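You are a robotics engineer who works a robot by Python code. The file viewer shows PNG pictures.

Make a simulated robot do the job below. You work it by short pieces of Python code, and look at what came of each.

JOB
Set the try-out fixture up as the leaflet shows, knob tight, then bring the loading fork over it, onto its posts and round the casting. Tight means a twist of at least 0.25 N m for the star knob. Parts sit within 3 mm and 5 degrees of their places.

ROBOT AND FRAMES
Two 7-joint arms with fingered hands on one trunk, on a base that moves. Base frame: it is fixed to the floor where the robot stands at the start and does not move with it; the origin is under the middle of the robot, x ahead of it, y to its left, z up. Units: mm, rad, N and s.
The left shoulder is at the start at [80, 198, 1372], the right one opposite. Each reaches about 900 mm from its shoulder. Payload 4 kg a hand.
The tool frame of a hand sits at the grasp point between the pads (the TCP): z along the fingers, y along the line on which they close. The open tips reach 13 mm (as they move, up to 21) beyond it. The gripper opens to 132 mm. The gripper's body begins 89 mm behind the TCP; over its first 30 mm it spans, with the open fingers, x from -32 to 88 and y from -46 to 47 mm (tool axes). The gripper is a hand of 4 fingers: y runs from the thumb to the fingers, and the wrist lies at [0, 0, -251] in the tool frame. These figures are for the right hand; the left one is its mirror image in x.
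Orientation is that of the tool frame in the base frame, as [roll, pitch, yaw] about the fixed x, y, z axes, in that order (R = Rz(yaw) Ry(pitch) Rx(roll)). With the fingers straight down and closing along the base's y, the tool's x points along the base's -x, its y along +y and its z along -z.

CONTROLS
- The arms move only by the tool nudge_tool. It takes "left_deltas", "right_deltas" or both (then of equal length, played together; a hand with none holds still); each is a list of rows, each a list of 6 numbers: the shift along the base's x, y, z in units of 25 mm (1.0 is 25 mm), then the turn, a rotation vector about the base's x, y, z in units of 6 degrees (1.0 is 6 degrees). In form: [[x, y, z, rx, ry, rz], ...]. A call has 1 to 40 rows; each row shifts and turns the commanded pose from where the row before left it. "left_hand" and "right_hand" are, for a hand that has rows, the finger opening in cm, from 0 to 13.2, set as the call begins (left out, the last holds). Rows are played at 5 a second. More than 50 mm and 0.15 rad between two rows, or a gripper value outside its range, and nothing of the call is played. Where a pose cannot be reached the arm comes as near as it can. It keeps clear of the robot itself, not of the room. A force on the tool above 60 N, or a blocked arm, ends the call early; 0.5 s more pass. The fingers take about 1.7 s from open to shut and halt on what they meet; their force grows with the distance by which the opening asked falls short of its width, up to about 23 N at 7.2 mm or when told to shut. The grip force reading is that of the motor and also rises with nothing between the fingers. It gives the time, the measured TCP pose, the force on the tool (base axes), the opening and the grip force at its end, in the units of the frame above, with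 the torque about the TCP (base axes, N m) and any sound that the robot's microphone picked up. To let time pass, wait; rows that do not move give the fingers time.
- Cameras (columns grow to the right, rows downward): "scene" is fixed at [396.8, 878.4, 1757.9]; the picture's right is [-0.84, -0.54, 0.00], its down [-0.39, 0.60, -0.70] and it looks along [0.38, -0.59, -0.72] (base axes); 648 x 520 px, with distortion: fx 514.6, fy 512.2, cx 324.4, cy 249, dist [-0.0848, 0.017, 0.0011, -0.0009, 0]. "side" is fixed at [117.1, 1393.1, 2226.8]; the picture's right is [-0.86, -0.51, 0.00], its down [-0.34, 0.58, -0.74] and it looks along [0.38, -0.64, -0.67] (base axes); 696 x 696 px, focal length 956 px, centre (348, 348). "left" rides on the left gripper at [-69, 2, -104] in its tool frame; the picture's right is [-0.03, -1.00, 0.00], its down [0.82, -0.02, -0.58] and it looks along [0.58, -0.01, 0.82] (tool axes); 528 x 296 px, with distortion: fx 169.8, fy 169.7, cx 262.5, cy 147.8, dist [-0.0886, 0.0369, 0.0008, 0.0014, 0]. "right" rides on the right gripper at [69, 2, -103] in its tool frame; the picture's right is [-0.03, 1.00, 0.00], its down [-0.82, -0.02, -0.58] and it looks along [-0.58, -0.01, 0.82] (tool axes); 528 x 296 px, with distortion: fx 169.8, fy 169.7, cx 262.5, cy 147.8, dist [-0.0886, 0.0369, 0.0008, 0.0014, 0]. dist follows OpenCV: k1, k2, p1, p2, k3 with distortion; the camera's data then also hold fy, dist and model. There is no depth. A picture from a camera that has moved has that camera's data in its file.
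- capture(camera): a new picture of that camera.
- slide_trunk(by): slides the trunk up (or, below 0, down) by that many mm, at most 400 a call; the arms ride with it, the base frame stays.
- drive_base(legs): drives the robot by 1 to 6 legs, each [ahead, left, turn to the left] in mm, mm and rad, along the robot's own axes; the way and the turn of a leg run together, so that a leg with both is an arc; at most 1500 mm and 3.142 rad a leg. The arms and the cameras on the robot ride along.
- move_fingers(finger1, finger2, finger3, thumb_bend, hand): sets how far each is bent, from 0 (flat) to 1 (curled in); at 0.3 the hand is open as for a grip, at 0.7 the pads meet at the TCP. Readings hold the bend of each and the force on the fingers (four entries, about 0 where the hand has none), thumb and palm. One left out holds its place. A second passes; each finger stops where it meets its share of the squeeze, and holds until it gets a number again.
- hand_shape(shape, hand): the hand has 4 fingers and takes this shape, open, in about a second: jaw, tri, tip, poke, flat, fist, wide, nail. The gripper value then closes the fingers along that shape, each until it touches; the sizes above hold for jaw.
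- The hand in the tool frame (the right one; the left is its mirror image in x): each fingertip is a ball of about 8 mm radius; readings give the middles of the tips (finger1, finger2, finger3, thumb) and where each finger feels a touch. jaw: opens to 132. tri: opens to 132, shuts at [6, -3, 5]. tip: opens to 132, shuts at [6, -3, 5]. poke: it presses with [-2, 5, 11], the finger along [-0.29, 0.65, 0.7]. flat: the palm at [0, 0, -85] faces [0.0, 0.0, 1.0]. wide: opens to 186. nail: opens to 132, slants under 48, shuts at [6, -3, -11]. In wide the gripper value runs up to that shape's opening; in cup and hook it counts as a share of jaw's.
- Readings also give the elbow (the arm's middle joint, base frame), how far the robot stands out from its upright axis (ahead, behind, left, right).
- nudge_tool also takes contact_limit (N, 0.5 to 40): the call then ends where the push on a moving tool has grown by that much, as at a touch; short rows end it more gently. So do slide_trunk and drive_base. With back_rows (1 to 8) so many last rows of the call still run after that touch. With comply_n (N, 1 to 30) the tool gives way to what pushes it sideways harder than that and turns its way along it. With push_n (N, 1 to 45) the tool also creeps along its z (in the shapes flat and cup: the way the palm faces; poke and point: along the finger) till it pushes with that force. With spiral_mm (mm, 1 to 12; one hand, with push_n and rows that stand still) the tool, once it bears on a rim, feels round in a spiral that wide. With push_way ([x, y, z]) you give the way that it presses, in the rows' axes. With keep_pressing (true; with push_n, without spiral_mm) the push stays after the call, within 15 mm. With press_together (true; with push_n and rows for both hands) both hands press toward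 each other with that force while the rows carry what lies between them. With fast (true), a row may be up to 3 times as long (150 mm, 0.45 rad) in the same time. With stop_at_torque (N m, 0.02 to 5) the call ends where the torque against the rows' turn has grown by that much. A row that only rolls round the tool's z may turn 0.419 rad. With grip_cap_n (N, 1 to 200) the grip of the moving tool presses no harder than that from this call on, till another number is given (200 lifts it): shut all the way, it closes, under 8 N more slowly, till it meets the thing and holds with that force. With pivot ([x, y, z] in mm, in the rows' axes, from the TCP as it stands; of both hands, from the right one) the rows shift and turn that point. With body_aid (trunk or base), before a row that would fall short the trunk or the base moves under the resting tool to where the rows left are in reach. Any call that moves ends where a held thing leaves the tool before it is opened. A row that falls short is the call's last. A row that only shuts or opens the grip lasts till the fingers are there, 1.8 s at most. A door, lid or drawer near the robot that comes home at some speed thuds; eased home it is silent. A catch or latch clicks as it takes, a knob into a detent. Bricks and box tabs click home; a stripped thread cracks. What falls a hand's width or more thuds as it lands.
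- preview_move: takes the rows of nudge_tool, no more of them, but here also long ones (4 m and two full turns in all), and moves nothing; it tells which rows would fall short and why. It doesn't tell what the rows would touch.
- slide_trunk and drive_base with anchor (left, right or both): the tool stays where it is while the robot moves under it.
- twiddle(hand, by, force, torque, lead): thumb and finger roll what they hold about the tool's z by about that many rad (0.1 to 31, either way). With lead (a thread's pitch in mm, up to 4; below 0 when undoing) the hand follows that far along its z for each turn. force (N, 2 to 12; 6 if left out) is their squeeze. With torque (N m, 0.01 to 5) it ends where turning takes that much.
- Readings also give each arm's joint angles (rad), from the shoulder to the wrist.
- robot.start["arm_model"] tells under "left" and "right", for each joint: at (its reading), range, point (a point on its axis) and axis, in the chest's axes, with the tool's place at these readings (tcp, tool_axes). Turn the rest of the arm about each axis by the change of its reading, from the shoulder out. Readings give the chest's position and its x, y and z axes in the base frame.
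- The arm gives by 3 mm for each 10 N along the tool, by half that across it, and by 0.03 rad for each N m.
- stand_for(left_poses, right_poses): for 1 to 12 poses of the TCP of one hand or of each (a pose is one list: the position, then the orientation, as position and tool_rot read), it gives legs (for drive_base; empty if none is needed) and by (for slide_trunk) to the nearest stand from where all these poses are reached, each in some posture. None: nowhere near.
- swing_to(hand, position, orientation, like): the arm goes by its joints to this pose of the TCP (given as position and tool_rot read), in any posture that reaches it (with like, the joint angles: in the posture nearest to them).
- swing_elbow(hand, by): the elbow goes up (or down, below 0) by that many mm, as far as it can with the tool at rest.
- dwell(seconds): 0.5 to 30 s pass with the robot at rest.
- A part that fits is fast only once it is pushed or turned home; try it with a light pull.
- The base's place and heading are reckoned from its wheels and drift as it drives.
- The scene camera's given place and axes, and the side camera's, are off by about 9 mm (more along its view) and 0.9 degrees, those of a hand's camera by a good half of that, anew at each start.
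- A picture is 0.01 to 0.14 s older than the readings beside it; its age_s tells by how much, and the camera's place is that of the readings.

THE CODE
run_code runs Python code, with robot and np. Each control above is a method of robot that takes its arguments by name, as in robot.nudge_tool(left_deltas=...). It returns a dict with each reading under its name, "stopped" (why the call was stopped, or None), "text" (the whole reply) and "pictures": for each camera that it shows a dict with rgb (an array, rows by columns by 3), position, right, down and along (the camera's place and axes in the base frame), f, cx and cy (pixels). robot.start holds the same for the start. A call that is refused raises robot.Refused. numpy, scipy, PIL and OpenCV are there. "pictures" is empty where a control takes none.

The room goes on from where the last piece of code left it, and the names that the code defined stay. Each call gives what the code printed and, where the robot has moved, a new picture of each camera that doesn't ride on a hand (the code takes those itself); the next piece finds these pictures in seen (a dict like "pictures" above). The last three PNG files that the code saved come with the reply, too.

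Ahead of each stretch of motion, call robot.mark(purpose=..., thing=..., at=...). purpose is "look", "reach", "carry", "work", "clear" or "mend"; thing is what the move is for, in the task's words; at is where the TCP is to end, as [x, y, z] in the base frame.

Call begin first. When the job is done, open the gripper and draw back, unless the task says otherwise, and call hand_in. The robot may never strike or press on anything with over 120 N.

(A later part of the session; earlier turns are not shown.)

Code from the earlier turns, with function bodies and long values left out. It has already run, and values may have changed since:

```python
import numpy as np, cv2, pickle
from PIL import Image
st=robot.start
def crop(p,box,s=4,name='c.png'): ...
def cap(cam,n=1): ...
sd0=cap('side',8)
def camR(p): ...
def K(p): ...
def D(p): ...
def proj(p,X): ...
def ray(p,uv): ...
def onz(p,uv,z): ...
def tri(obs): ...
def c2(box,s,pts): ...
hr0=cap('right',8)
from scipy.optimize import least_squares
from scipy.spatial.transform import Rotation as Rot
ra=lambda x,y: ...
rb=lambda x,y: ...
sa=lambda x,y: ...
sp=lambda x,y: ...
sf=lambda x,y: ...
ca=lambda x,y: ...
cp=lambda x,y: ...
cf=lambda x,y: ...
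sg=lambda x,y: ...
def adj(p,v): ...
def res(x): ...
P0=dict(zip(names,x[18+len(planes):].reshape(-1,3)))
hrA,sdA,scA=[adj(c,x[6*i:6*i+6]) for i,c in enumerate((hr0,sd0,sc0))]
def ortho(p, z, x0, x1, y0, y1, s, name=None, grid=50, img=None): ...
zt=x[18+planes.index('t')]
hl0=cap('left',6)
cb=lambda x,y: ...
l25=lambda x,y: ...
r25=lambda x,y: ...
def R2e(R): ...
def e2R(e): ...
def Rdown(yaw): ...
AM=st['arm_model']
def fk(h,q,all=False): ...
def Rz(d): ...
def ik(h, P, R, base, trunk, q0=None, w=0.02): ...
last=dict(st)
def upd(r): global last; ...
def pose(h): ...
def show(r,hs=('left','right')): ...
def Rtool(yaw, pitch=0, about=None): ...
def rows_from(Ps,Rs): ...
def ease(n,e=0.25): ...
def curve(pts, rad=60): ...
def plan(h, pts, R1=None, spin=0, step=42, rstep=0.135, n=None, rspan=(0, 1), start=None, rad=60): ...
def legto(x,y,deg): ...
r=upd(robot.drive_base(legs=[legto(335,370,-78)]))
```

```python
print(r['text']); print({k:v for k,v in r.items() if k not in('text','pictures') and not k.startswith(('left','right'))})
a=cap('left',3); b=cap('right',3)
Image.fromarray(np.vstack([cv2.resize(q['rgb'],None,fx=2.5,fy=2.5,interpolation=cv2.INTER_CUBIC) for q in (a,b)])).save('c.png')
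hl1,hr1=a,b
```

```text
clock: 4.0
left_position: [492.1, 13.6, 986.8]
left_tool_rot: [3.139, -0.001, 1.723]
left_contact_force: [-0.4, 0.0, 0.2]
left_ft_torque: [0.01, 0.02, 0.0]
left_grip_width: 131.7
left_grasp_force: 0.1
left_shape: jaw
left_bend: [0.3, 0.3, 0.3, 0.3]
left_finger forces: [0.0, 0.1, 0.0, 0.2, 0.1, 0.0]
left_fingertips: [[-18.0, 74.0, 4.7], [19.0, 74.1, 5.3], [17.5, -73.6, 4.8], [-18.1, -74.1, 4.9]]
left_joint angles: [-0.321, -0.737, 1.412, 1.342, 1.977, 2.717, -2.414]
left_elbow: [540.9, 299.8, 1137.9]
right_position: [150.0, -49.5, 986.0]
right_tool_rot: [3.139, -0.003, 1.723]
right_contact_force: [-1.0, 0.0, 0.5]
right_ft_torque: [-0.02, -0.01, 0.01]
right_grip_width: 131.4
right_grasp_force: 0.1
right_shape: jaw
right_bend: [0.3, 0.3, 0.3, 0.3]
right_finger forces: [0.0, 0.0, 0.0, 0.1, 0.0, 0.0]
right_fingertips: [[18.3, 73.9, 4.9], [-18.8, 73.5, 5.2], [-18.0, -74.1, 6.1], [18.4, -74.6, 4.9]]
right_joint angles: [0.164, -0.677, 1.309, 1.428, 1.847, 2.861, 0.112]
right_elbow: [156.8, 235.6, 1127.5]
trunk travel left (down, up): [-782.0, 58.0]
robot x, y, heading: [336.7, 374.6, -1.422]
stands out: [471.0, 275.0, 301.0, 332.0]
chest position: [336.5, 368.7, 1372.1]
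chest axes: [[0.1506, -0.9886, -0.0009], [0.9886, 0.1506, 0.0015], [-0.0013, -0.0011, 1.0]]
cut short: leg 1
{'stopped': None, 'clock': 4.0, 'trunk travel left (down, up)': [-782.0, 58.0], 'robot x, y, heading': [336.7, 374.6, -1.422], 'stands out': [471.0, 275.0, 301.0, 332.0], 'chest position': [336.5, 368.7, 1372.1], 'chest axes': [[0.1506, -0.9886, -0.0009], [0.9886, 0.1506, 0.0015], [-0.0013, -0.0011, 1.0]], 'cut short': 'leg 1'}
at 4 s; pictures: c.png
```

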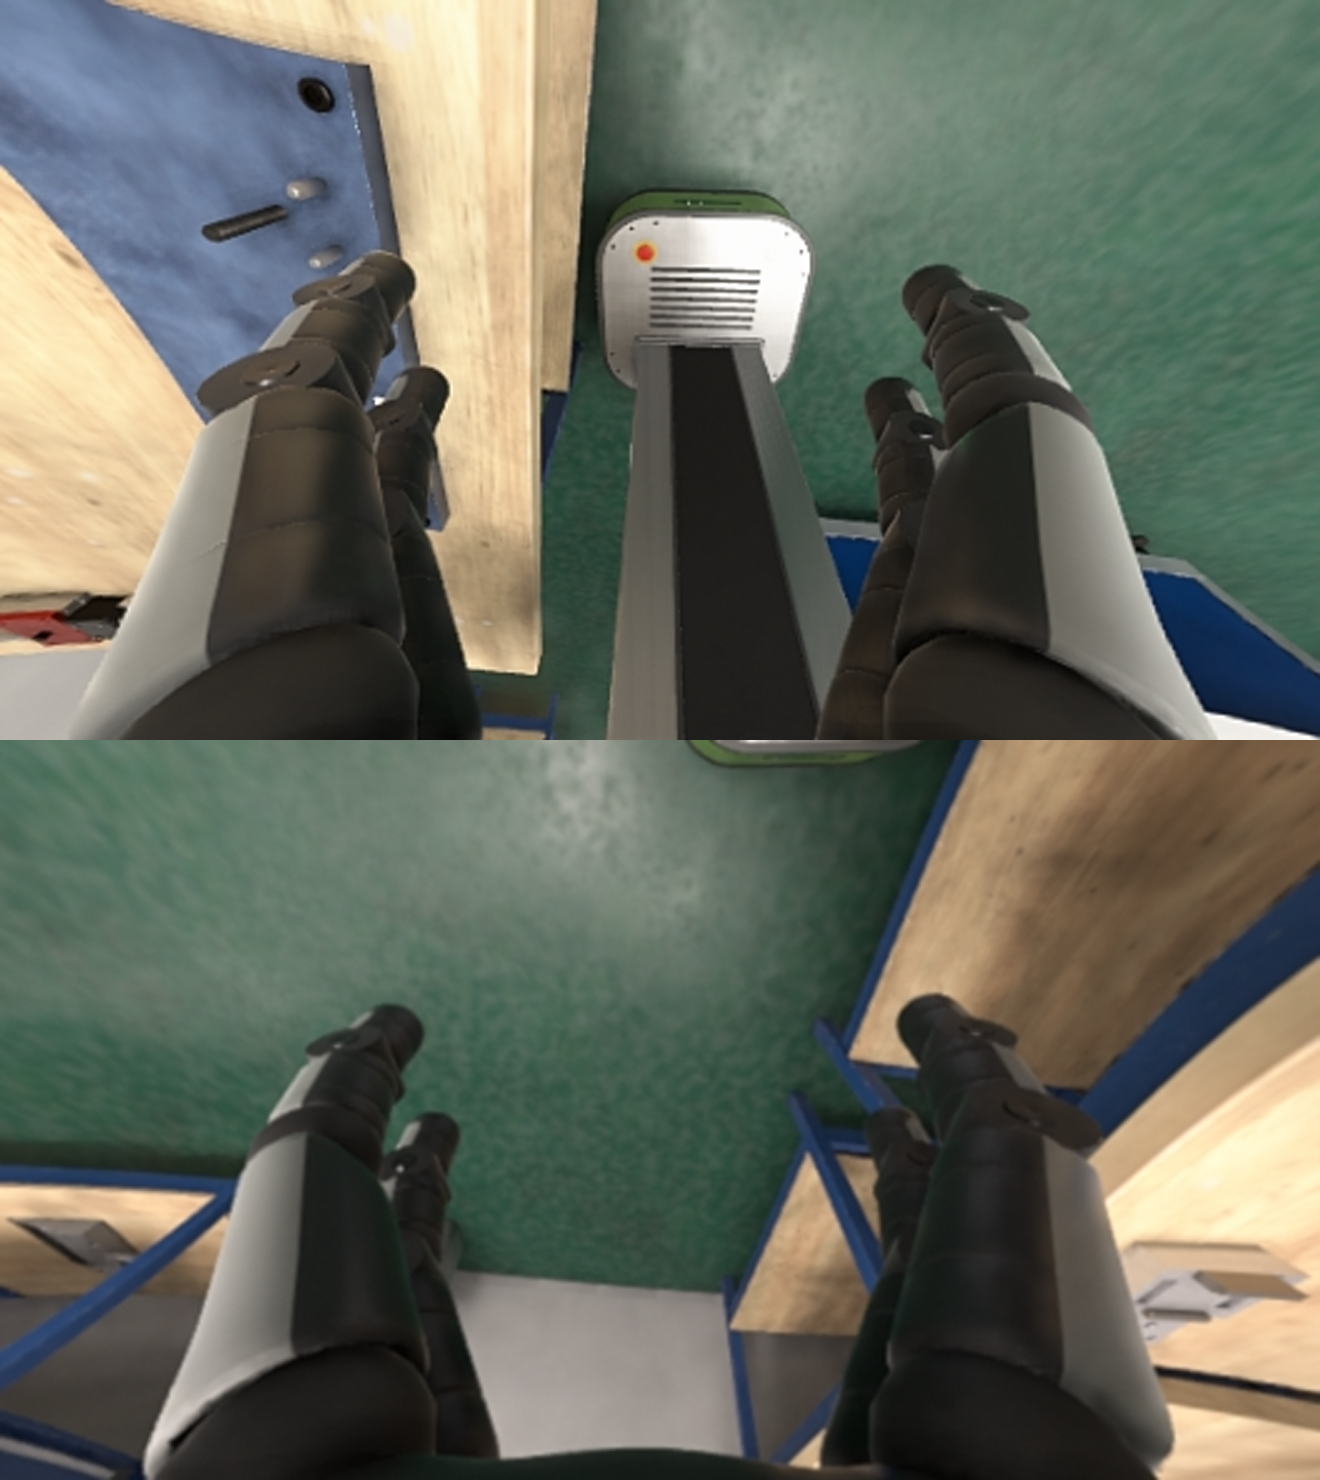

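```python
print(onz(hl1,[l25(316,94),l25(347,63),l25(277,212),l25(318,187),l25(335,256)],866), P0['b4'],P0['pc4'])
print(onz(sdA,[sp(920,385),sp(1025,378),sp(975,453)],866.9))
print(onz(hl1,[l25(400,37)],zt), onz(sdA,[sa(930,932)],zt))
print('gap',onz(hl1,[l25(598,262),l25(581,262)],220))
Rlook=Rtool(183,45,3)
n_=np.array([-0.877,-0.046,0.481]); Pp=np.array([1083,100,925.])
camp=Pp+160*n_; Tlook=camp-Rlook@np.array([-69,2,-104]); print(Tlook)
Tpre=Tlook+80*n_
rows=plan('left',[[700,60,1075],Tpre],Rlook,spin=264.3,rad=150,rstep=0.145,step=48); print(len(rows))
pv=robot.preview_move(left_deltas=rows[:40]); print(pv['text'])
```

```text
[[660.04 -26.52 866.  ]
 [642.89 -41.11 866.  ]
 [696.75  33.16 866.  ]
 [670.82  16.12 866.  ]
 [671.32  53.74 866.  ]] [674.49  -2.16 868.85] [660.45 -16.89 866.92]
[[708.23  57.35 866.9 ]
 [682.67  38.94 866.9 ]
 [681.15  75.35 866.9 ]]
[[628.83 -54.3  844.26]] [[648.   -36.67 844.26]]
gap [[573.04 293.71 220.  ]
 [609.17 299.9  220.  ]]
[1064.74  101.04  977.21]
40
left hand would fall short: row 18, 19, 20, 21, 22, 23, 24, 25, 26, 27, 28, 29, 30, 31, 32, 33, 34, 35, 36, 37, 38, 39 (row 18: the arm would meet the robot's body; short by 7.0 mm and 0.07 rad; another posture of the arm reaches the last pose; with body_aid the robot looks for a place from which the rows are in reach)
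left fingertips at the last pose, as now bent (base frame): [[991.0, 24.0, 1000.0], [1016.0, 26.0, 1025.0], [1009.0, 173.0, 1026.0], [983.0, 172.0, 1000.0]]
at 4 s; pictures: scene, side
```

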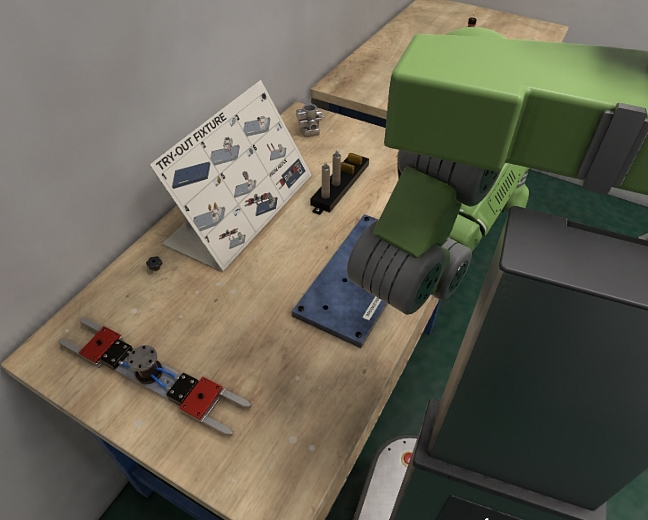

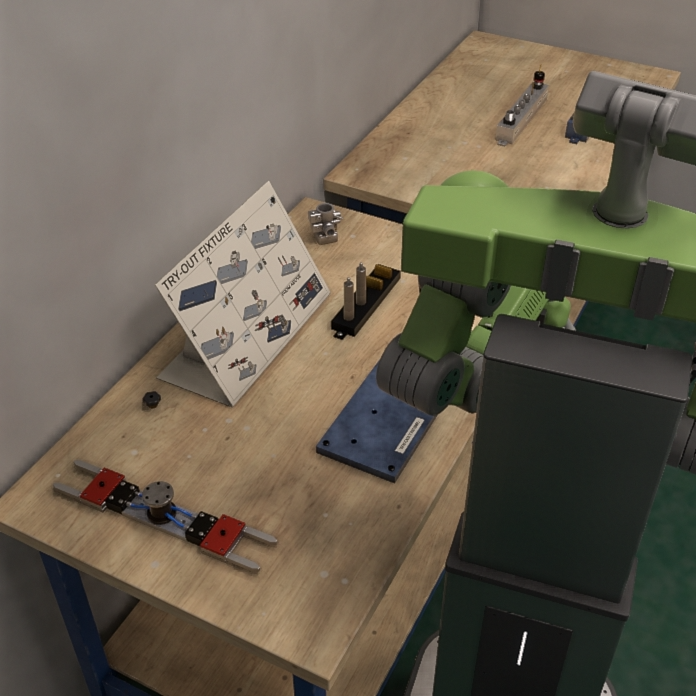

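```python
A_=onz(hl1,[l25(316,94),l25(347,63),l25(277,212),l25(318,187),l25(335,256),l25(424,522)],866.9)[:,:2]
B_=np.array([P0['b4'][:2],P0['pc4'][:2],[708.2,57.4],[682.7,38.9],[681.2,75.4],P0['pc2'][:2]])
def fit2(A,B):
    a,b=A.mean(0),B.mean(0); H=(A-a).T@(B-b); th=np.arctan2(H[0,1]-H[1,0],H[0,0]+H[1,1]); R=Rz(np.degrees(th))[:2,:2]
    return np.degrees(th),b-R@a,(A-a)@R.T+b-B
print(A_); print(fit2(A_[:5],B_[:5])); print(fit2(A_,B_))
# table front edge in left picture
E=onz(hl1,[l25(534,5),l25(539,300),l25(539,670)],zt); print(E, np.degrees(np.arctan2(*(E[2]-E[0])[[1,0]])))
```

```text
[[659.42 -26.65]
 [642.33 -41.18]
 [695.98  32.79]
 [670.15  15.83]
 [670.65  53.3 ]
 [656.17 303.1 ]]
(np.float64(3.4042381715176218), array([ 15.28, -15.93]), array([[ 0.63, -1.21],
       [-1.52, -1.99],
       [-0.11,  0.74],
       [ 0.62,  0.77],
       [ 0.38,  1.7 ]]))
(np.float64(4.8874368216193975), array([ 16.26, -30.65]), array([[  1.07,   1.14],
       [ -0.68,  -0.06],
       [ -1.28,   3.92],
       [ -0.07,   3.31],
       [ -1.27,   4.19],
       [  2.23, -12.49]]))
[[566.07 -76.49 844.26]
 [558.99  73.84 844.26]
 [555.19 710.5  844.26]] 90.79237413930048
at 4 s; pictures: none, as the robot has not moved
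```

```python
class S: pass
G=S(); G.th=3.0; G.t=np.r_[B_[:5].mean(0)-Rz(3.0)[:2,:2]@A_[:5].mean(0),0]; G.stance=1
print(G.t)
def o2w(P): return np.array(P,float)@Rz(G.th).T+G.t
def w2o(P): return (np.array(P,float)-G.t)@Rz(G.th)
def pose(h): return o2w(last[h+'_position']),Rz(G.th)@e2R(last[h+'_tool_rot'])
def rows_from(Ps,Rs):
    out=[]; B=Rz(G.th).T
    for i in range(1,len(Ps)):
        out.append(list(B@(Ps[i]-Ps[i-1])/25)+list(B@Rot.from_matrix(Rs[i]@Rs[i-1].T).as_rotvec()/np.radians(6)))
    return [[float(v) for v in r] for r in out]
def basew():
    b=last['robot x, y, heading']; p=o2w([b[0],b[1],0]); return (p[0],p[1],np.degrees(b[2])+G.th)
def yawof(R): return np.degrees(np.arctan2(-R[1,0],-R[0,0]))
def plan2(h,pts,yaw1,pitch1=0,about=0,pitch0=0,pspan=(0,1),yspan=(0,1),step=45,rstep=0.14,rad=100,n=None,start=None):
    # yaw1: end yaw, given unwrapped against the present one
    P0_,R0=start if start is not None else pose(h)
    Rl0=Rtool(0,pitch0,about)@Rdown(0).T; Ry=Rl0.T@R0; y0=yawof(Ry); Rres=Rdown(y0).T@Ry; rv=Rot.from_matrix(Rres).as_rotvec()
    C=curve([P0_]+list(pts),rad); L=np.r_[0,np.cumsum(np.linalg.norm(np.diff(C,axis=0),axis=1))]+np.arange(len(C))*1e-9
    for m in ([n] if n else range(1,200)):
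        s=ease(m,0.15); Ps=np.array([np.interp(s*L[-1],L,C[:,k]) for k in range(3)]).T
        up=np.clip((s-pspan[0])/(pspan[1]-pspan[0]),0,1); uy=np.clip((s-yspan[0])/(yspan[1]-yspan[0]),0,1)
        Rs=[Rtool(y0+(yaw1-y0)*b,pitch0+(pitch1-pitch0)*a,about)@Rot.from_rotvec(rv*(1-t)).as_matrix() for a,b,t in zip(up,uy,s)]
        rows=rows_from(Ps,Rs); a=np.array(rows)
        if n or (np.linalg.norm(a[:,:3],axis=1).max()*25<=step and np.linalg.norm(a[:,3:],axis=1).max()*np.radians(6)<=rstep): return rows
print(basew(),pose('left')[0],yawof(pose('left')[1]))
for via in ([[720,20,1010],[880,90,1020]],[[750,40,1000]]):
    rows=plan2('left',via+[Tpre],183,45,3,pspan=(0.55,1),rstep=0.148,rad=150); print(len(rows))
    print(robot.preview_move(left_deltas=rows[:40])['text'])
```

```text
[ 14.97 -11.23   0.  ]
(np.float64(331.60632308917116), np.float64(380.48282309095566), np.float64(-78.47459846760306)) [505.69  28.11 986.8 ] -78.27937189895916
37
every row is in reach
left fingertips at the last pose, as now bent (base frame): [[976.0, -16.0, 1000.0], [1002.0, -16.0, 1026.0], [1001.0, 132.0, 1026.0], [976.0, 132.0, 1000.0]]
37
every row is in reach
left fingertips at the last pose, as now bent (base frame): [[976.0, -16.0, 1000.0], [1002.0, -16.0, 1025.0], [1002.0, 132.0, 1025.0], [976.0, 132.0, 1000.0]]
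at 4 s; pictures: scene, side
```

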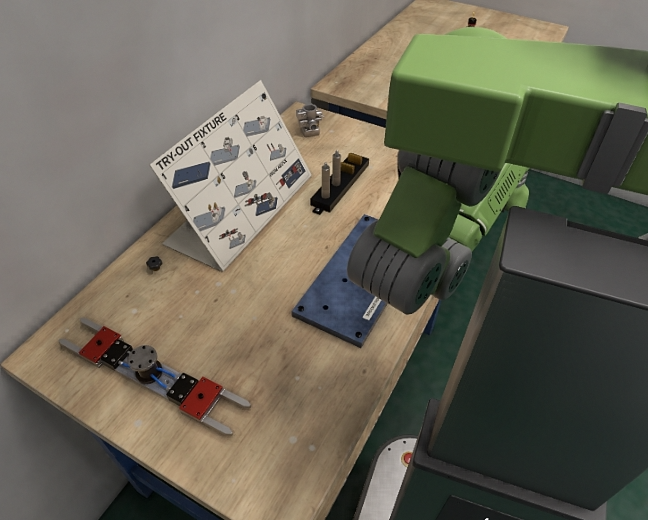

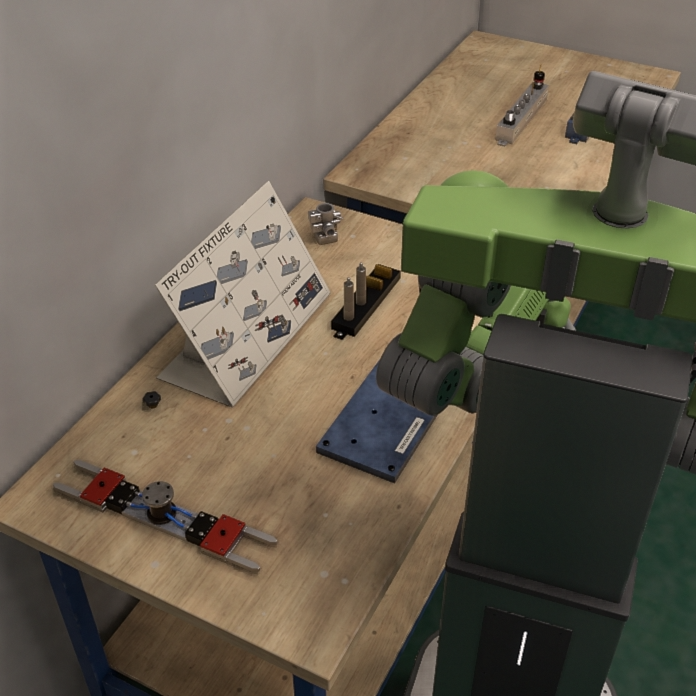

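```python
SH=[]
def shot(h,n=6,name=None,s=2.5):
    p=cap(h,n); p['hand']=h; p['stance']=G.stance; p['tcp']=np.array(last[h+'_position'],float); p['rot']=np.array(last[h+'_tool_rot'],float)
    p['tips']=np.array(last[h+'_fingertips']); p['id']=len(SH); SH.append(p)
    if name: Image.fromarray(cv2.resize(p['rgb'],None,fx=s,fy=s,interpolation=cv2.INTER_CUBIC)).save(name)
    print('shot',p['id']); return p
def old(p,h,stance,rd):
    p['hand']=h; p['stance']=stance; p['tcp']=np.array(rd[h+'_position'],float); p['rot']=np.array(rd[h+'_tool_rot'],float); p['tips']=np.array(rd[h+'_fingertips']); p['id']=len(SH); SH.append(p)
old(hr0,'right',0,st); old(hl0,'left',0,st); old(hl1,'left',1,last); old(hr1,'right',1,last)
def go(h,rows,**kw):
    r=upd(robot.nudge_tool(**{h+'_deltas':rows},**kw)); show(r,(h,)); P,R=pose(h); print('world',P,'yaw',round(yawof(R),2),'z-axis',np.round(R[:,2],4).tolist()); return r
robot.mark(purpose='look',thing='leaflet',at=list(map(float,w2o(Tlook))))
rows=plan2('left',[[720,20,1010],[880,100,1025],Tpre],183,45,3,pspan=(0.55,1),rstep=0.148,rad=150)
r=go('left',rows)
p=shot('left',6,'a.png')
```

```text
stopped: None | clock 12.2
left pos [ 986.    58.  1015.7] rot [-179.79  -44.75   -0.29] F [-0.1, 0.4, 0.7] T [0.02, 0.01, 0.02] w 131.7 g 0.0
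   q [0.634, -0.079, 0.483, 1.677, 2.059, 1.789, 1.679] elbow [606.4, 258.5, 1076.9]
base [336.8, 374.6, -1.422] chest [339.8, 367.8, 1383.9]
TEXT: left joints allow a turn about the tool's z of: [4.887, -1.396]
world [ 996.59   98.3  1015.7 ] yaw -177.29 z-axis [0.703, 0.0369, -0.7102]
shot 4
at 12 s; pictures: scene, side, a.png
```

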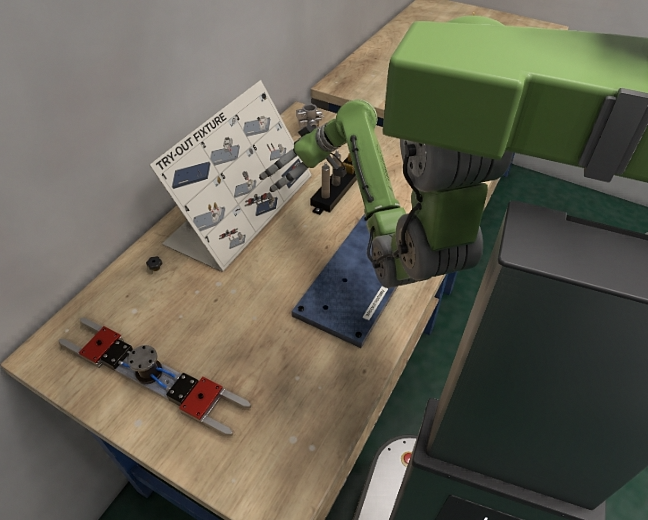

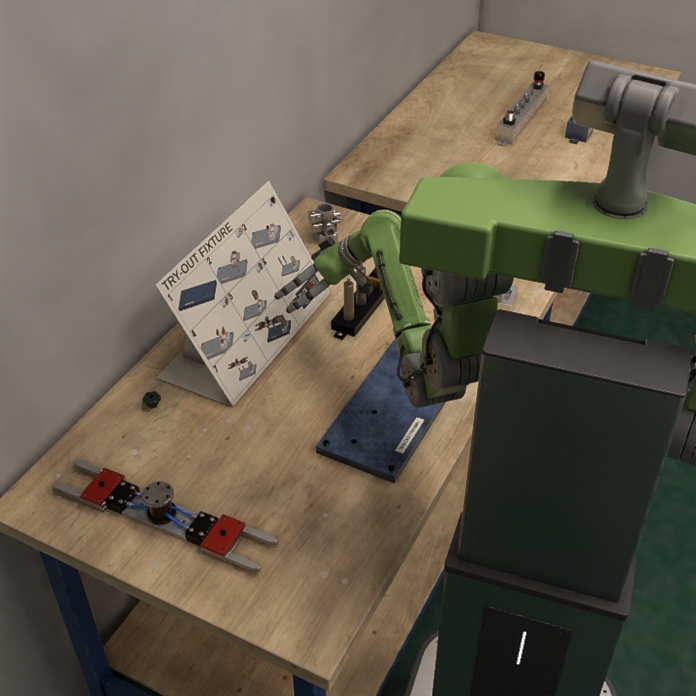

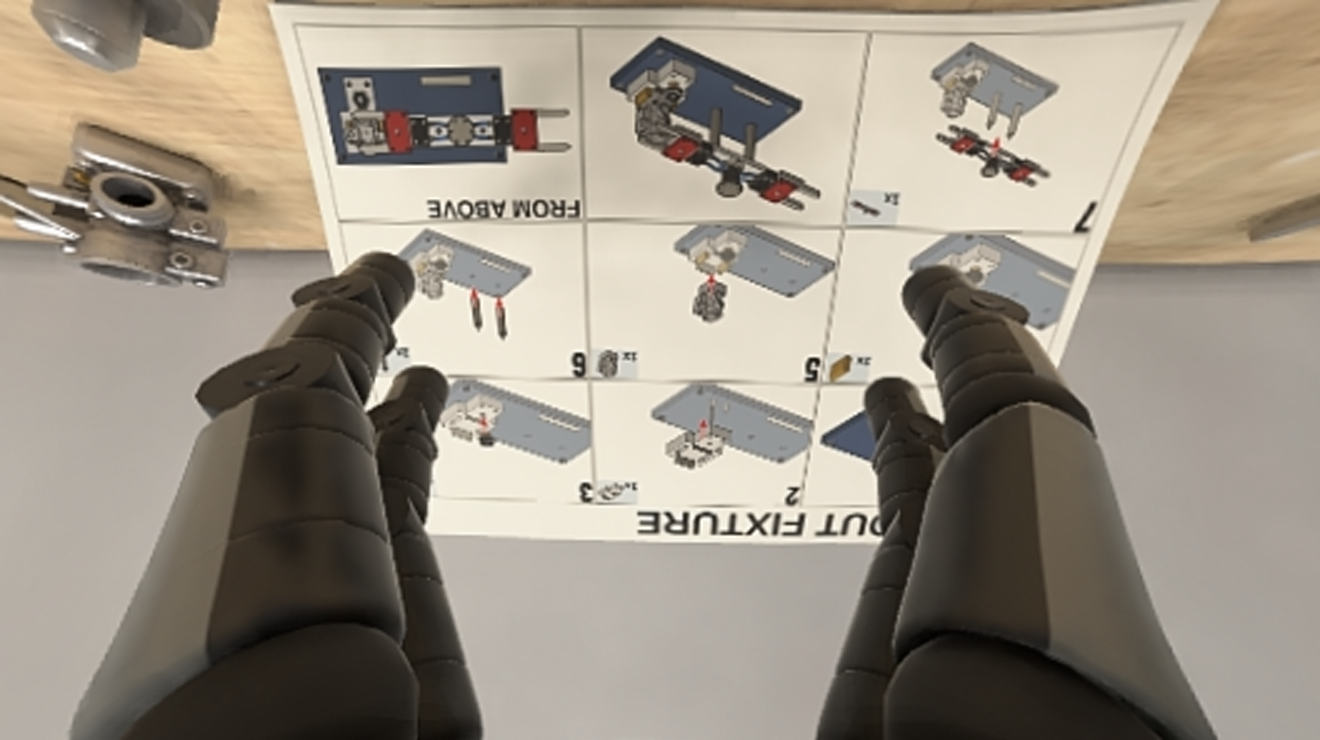

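```python
def wcam(p,G_=None):
    th,t=STN[p['stance']]; q=dict(p); B=Rz(th)
    q['position']=B@p['position']+t
    for k in('right','down','along'): q[k]=B@p[k]
    return q
STN={0:(0,np.zeros(3)),1:(G.th,G.t.copy())}
def Lw(u,v): return P0['L0']+u/1400*(P0['L1']-P0['L0'])+v/1100*(P0['L3']-P0['L0'])
pw=wcam(SH[4])
uvs=[(478,436),(927,436),(478,759),(927,759),(1400,1100),(927,1079),(478,1079)]
obs=[l25(821,383),l25(591,379),l25(845,228),l25(586,221),l25(272,4),l25(580,27),l25(869,33)]
W=np.array([Lw(*q) for q in uvs]); print(proj(pw,W)-np.array(obs))
ok,rv,tv=cv2.solvePnP(W,np.array(obs),K(pw),D(pw)); Rm=cv2.Rodrigues(rv)[0]; print(-Rm.T@tv.ravel(),pw['position'])
def rcrop(p,box,s,name):
    im=Image.fromarray(p['rgb']).crop(box); im=im.resize((int(im.width*s),int(im.height*s)),Image.LANCZOS).rotate(180); im.save(name)
rcrop(SH[4],(115,0,345,140),6,'a.png'); rcrop(SH[4],(0,30,110,130),9,'b.png')
```

```text
[[-11.86   0.54]
 [ -9.23   0.64]
 [-14.79   1.39]
 [-10.85   1.85]
 [ -9.21   4.38]
 [-12.05   4.65]
 [-17.07   5.33]]
[ 881.22   77.45 1035.17] [ 876.01   88.88 1040.1 ]
at 12 s; pictures: a.png, b.png
```

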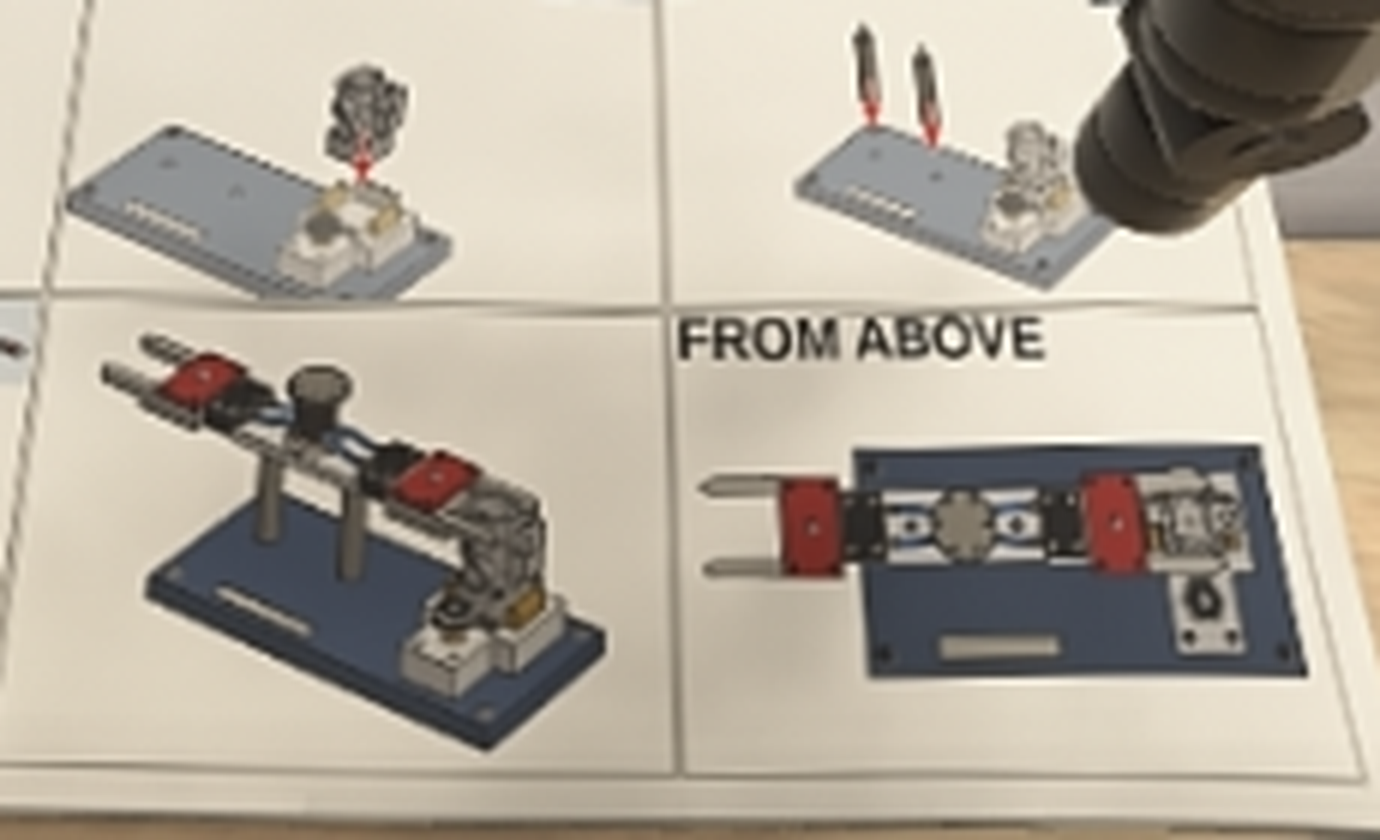

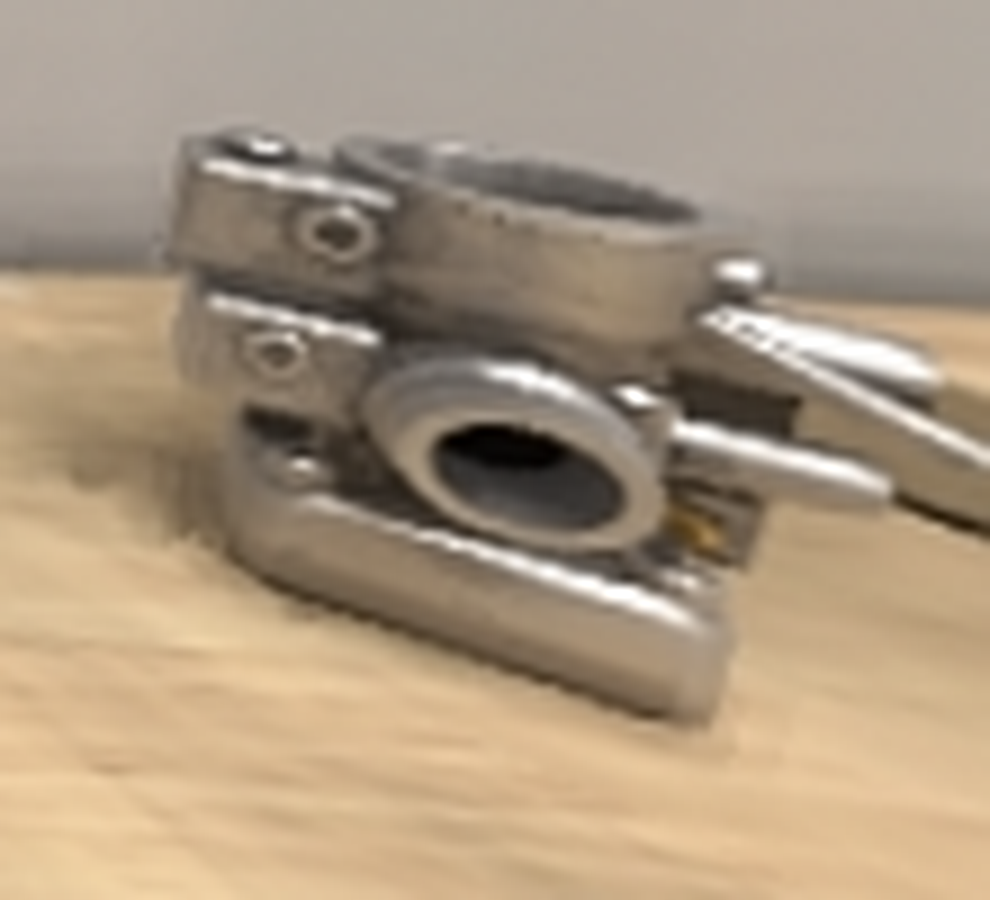

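```python
P,R=pose('left')
r=go('left',plan('left',[P-76*n_],step=25))
p=shot('left',16,'c.png')
rcrop(p,(190,0,400,150),6.5,'a.png'); rcrop(p,(0,0,210,90),6.5,'b.png')
```

```text
stopped: None | clock 13.4
left pos [1052.    57.3  980.6] rot [-179.97  -44.86    0.06] F [0.4, 0.2, 0.9] T [-0.02, 0.01, 0.01] w 131.7 g 0.1
   q [0.744, 0.093, 0.365, 1.478, 2.208, 1.557, 1.765] elbow [639.9, 243.0, 1082.8]
base [336.8, 374.6, -1.422] chest [341.3, 368.8, 1384.5]
TEXT: left joints allow a turn about the tool's z of: [4.887, -1.222]
world [1062.53  101.05  980.6 ] yaw -176.94 z-axis [0.7044, 0.0382, -0.7088]
shot 5
at 13 s; pictures: scene, side, c.png, a.png, b.png
```

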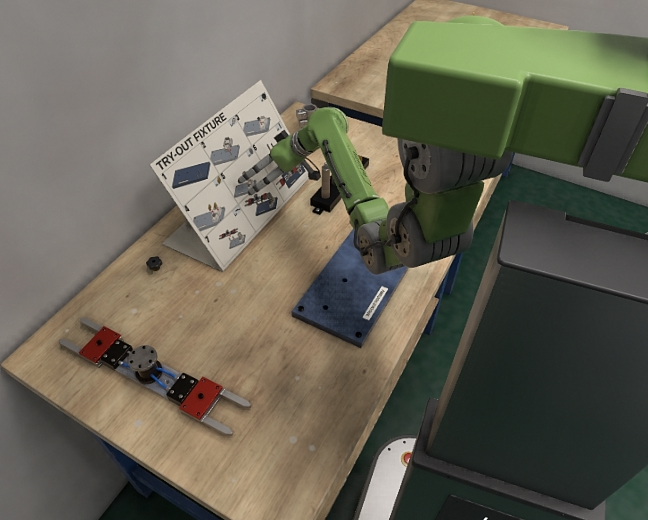

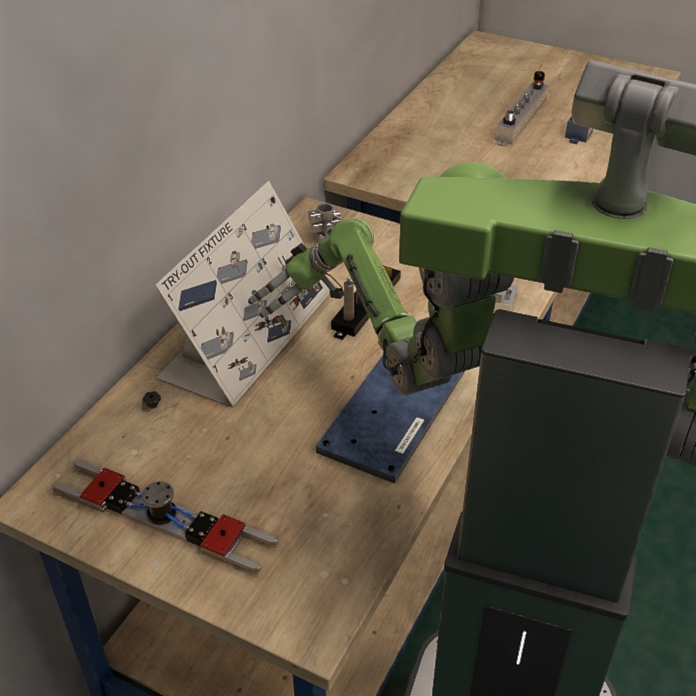

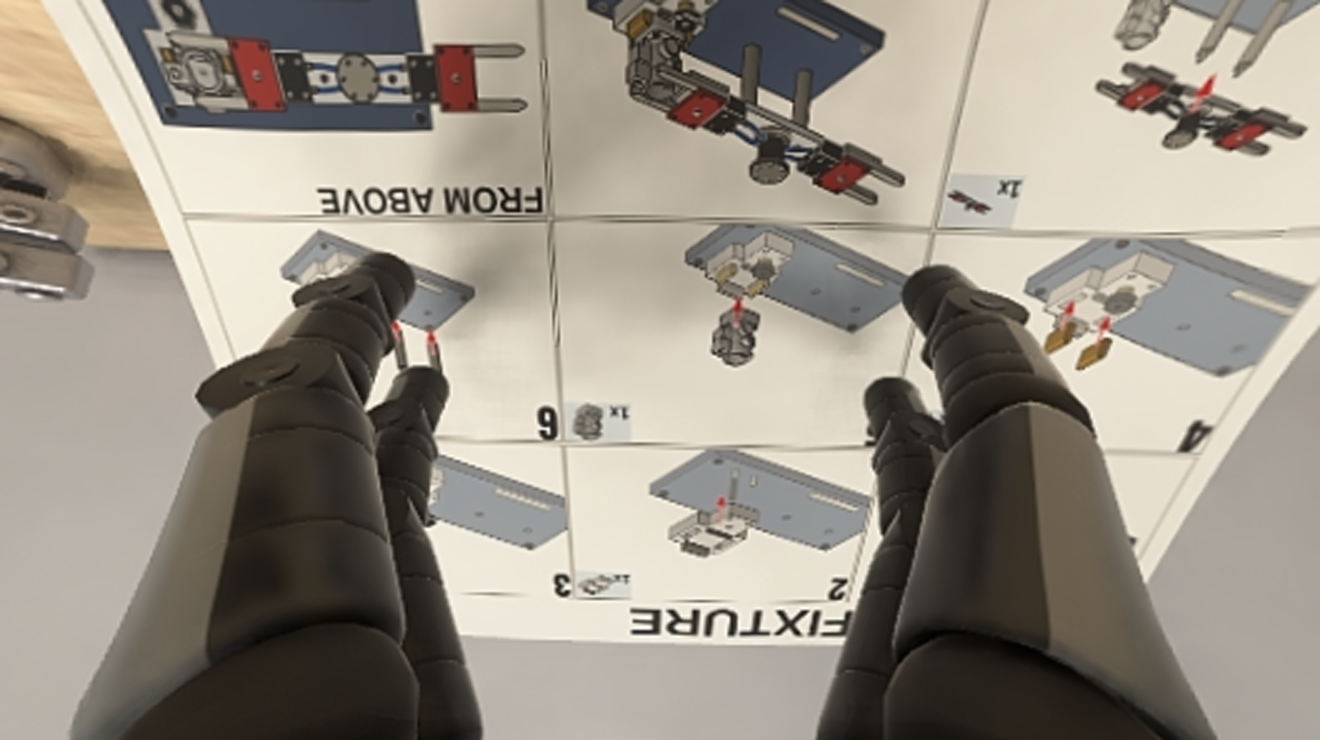

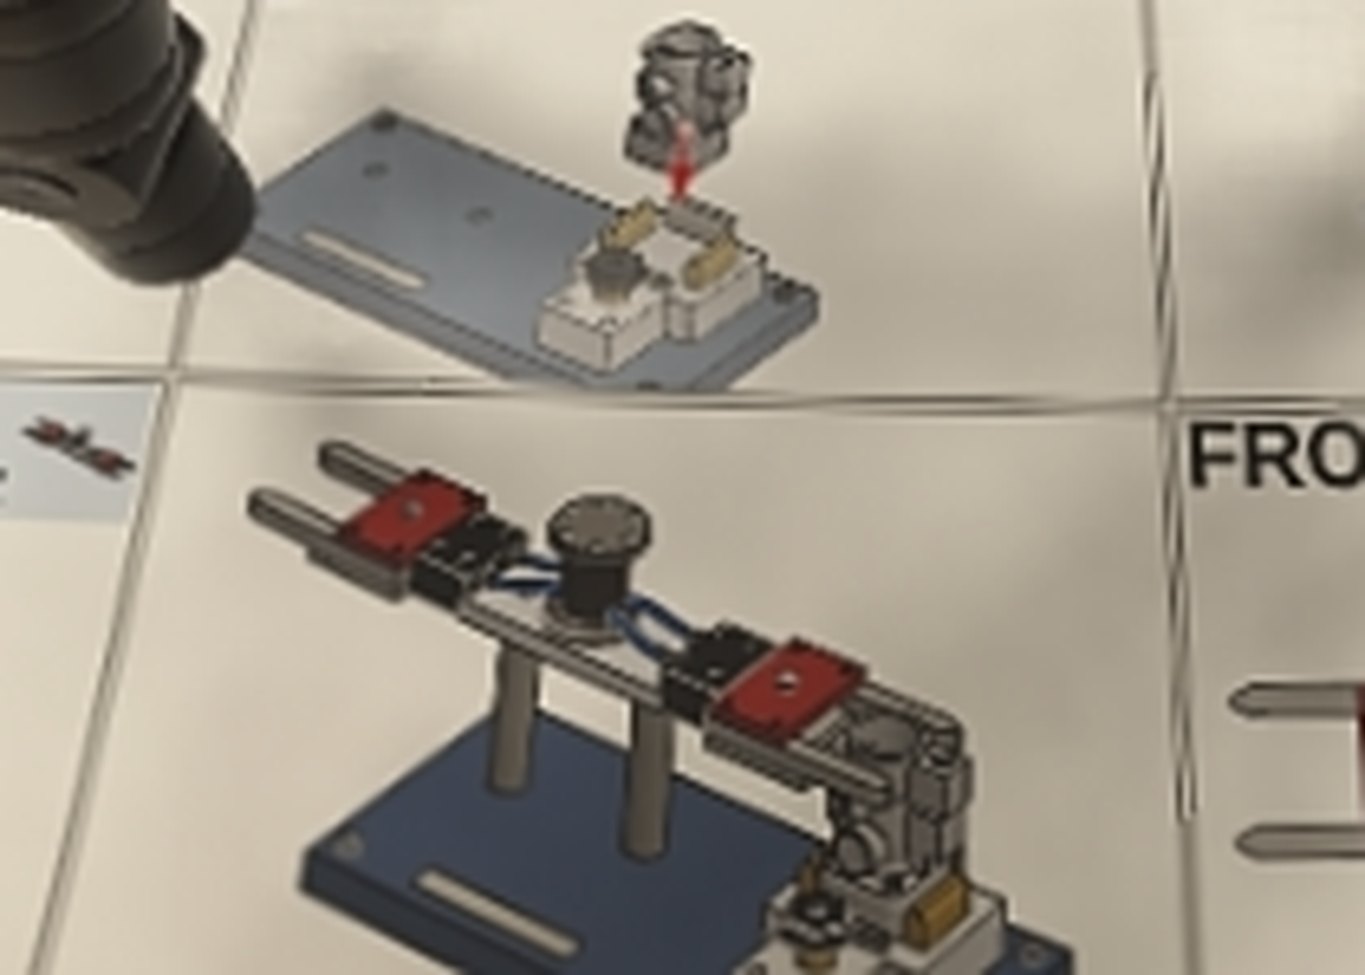

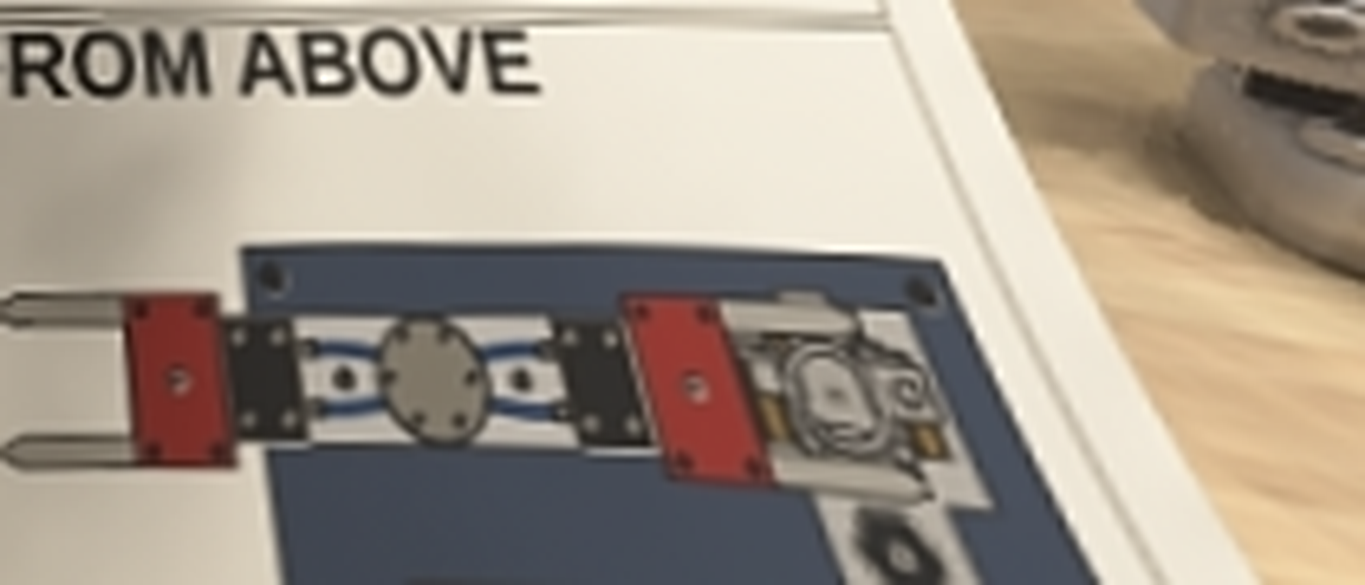

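```python
p=SH[5]; pw=wcam(p)
uvs=[(478,436),(927,436),(478,759),(927,759),(1372,759)]
obs=[l25(873,451),l25(564,445),l25(935,232),l25(551,218),l25(184,215)]
W=np.array([Lw(*q) for q in uvs])
Rm=camR(pw); ok,rv,tv=cv2.solvePnP(W,np.array(obs),K(pw),D(pw),cv2.Rodrigues(Rm)[0],(-Rm@pw['position']).reshape(3,1),True); Rm=cv2.Rodrigues(rv)[0]
q=dict(pw); q['position']=-Rm.T@tv.ravel(); q['right'],q['down'],q['along']=Rm; print(q['position'],pw['position'],proj(q,W)-obs)
def leaf(q,u0,u1,v0,v1,s):
    U,V=np.meshgrid(np.arange(u0,u1,1/s),np.arange(v0,v1,1/s))
    Wp=P0['L0']+U.reshape(-1,1)/1400*(P0['L1']-P0['L0'])+V.reshape(-1,1)/1100*(P0['L3']-P0['L0'])
    uv=proj(q,Wp).astype(np.float32); return cv2.remap(q['rgb'],uv[:,0].reshape(U.shape),uv[:,1].reshape(U.shape),cv2.INTER_LANCZOS4)
def enh(im,g=1.0): return np.clip((im.astype(float)-20)*1.3,0,255).astype(np.uint8)
Image.fromarray(enh(np.hstack([leaf(q,720,880,850,1030,4),leaf(q,1210,1370,840,1020,4)]))).save('a.png')
Image.fromarray(enh(np.hstack([leaf(q,170,330,550,730,4),leaf(q,630,790,550,730,4)]))).save('b.png')
```

```text
[946.81  81.   992.44] [ 942.32   92.35 1003.2 ] [[ 2.59 -0.35]
 [ 0.3  -1.71]
 [-1.15  1.36]
 [-0.95  0.81]
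 [-0.23 -0.41]]
at 13 s; pictures: a.png, b.png
```

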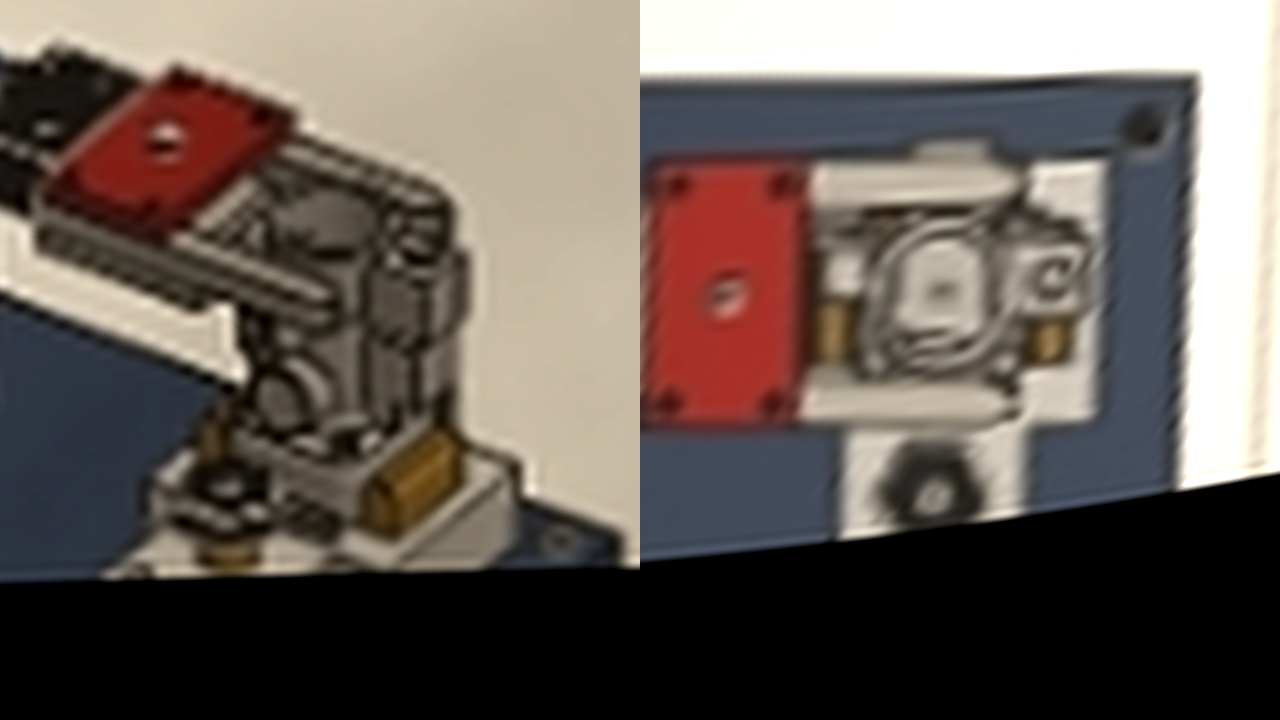

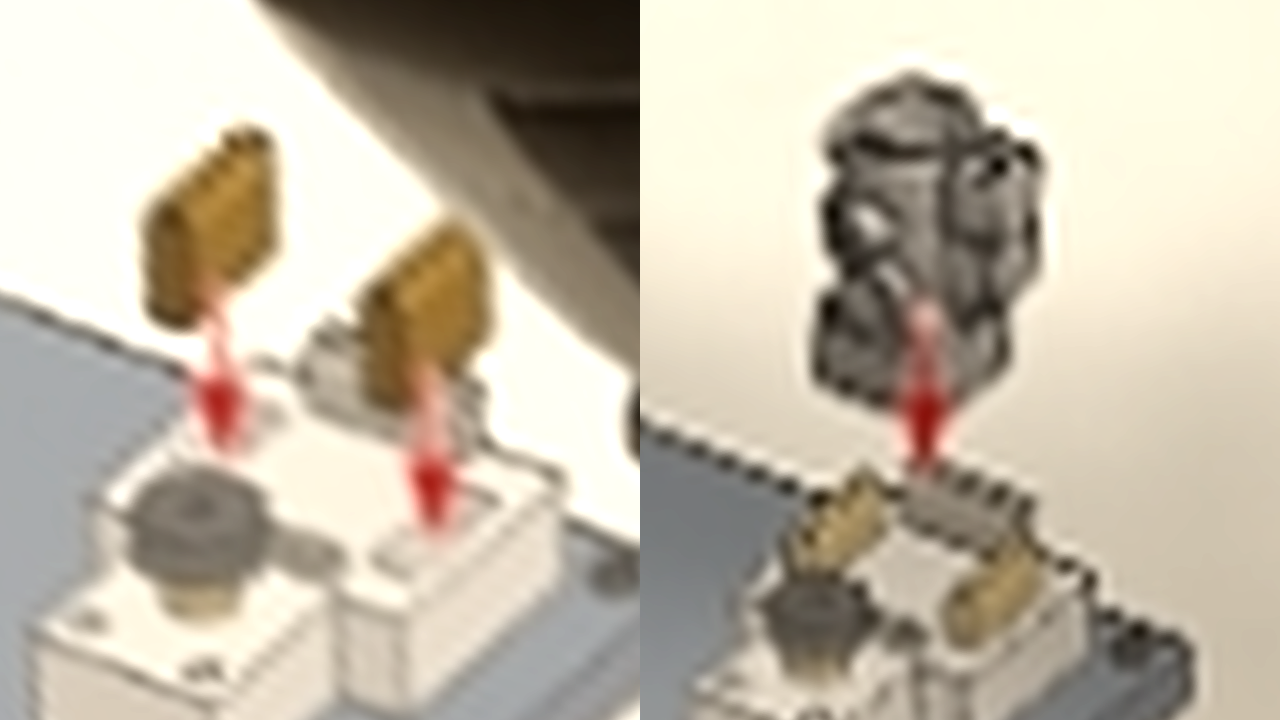

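```python
def armpts(h,rd,world=True):
    q=rd[h+'_joint angles']; m=AM[h]; R=np.eye(3); t=np.zeros(3); pts=[];ax=[]
    for i in range(7):
        p=np.array(m['point'][i]); a=np.array(m['axis'][i]); a=a/np.linalg.norm(a)
        pts.append(R@p+t); ax.append(R@a)
        Ri=Rot.from_rotvec(a*(q[i]-m['at'][i])).as_matrix(); t=t+R@(p-Ri@p); R=R@Ri
    C=np.array(rd['chest axes']).T; c=np.array(rd['chest position'])
    pts=np.array(pts)@C.T+c; ax=np.array(ax)@C.T
    return (o2w(pts),ax@Rz(G.th).T) if world else (pts,ax)
def overlay(p,box,s,segs=(),pts=(),name='a.png',rot=False):
    im=np.array(Image.fromarray(p['rgb']).crop(box).resize((int((box[2]-box[0])*s),int((box[3]-box[1])*s)),Image.BICUBIC))
    f=lambda X:(proj(p,X)-np.array(box[:2])+0.5)*s-0.5
    for sg_ in segs:
        uv=f(sg_); cv2.polylines(im,[np.round(uv*16).astype(np.int32)],False,(255,0,0),1,cv2.LINE_AA,4)
    if len(pts):
        for uv in f(pts): cv2.drawMarker(im,tuple(int(v) for v in np.round(uv)),(0,255,255),cv2.MARKER_CROSS,9,1)
    if rot: im=im[::-1,::-1]
    if name: Image.fromarray(im).save(name)
    return im
def circ(c,r,n=(0,0,1),k=48):
    n=np.array(n,float); n/=np.linalg.norm(n); a=np.cross(n,[1,0,0] if abs(n[0])<0.9 else [0,1,0]); a/=np.linalg.norm(a); b=np.cross(n,a)
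    t=np.linspace(0,2*np.pi,k); return np.array(c)+r*(np.outer(np.cos(t),a)+np.outer(np.sin(t),b))
pts,ax=armpts('left',st,False); print(pts,ax)
W=pts[5]
i1=overlay(dict(sdA,rgb=sd0['rgb']),(530,240,696,450),4,[[pts[3],pts[4],W,st['left_position']],[W-80*ax[5],W+80*ax[5]],circ(W,50,sdA['along'])],[W,W+80*ax[5]],None)
sdn=cap('side',2); pts,ax=armpts('left',last); W=pts[5]; print(pts,ax)
i2=overlay(dict(sdA,rgb=sdn['rgb']),(240,190,440,400),4,[[pts[3],pts[4],W,pose('left')[0]],[W-80*ax[5],W+80*ax[5]],circ(W,50,sdA['along'])],[W,W+80*ax[5]],None)
Image.fromarray(np.hstack([i1,i2])).save('a.png')
```

```text
[[  79.51  198.97 1472.17]
 [  79.5   199.   1372.17]
 [ -27.7   234.62 1247.85]
 [  98.23  192.71 1138.91]
 [ 196.56  160.04 1148.63]
 [ 374.13  101.05 1238.39]
 [ 374.13  101.13 1168.39]] [[ 0.   -0.    1.  ]
 [-0.32 -0.95 -0.  ]
 [-0.32 -0.95 -0.  ]
 [-0.32 -0.95 -0.  ]
 [-0.86  0.28 -0.43]
 [-0.65  0.58  0.5 ]
 [ 0.   -0.    1.  ]]
[[ 546.31  338.06 1484.38]
 [ 546.17  338.11 1384.38]
 [ 558.67  328.99 1217.12]
 [ 645.01  266.81 1082.36]
 [ 729.53  206.1  1083.43]
 [ 887.08   93.01 1157.33]
 [ 936.35   95.66 1107.68]] [[ 0.   -0.    1.  ]
 [-0.58 -0.81  0.  ]
 [-0.58 -0.81  0.  ]
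 [-0.58 -0.81  0.  ]
 [-0.76  0.55 -0.36]
 [-0.28  0.84  0.47]
 [-0.7  -0.04  0.71]]
at 13 s; pictures: a.png
```

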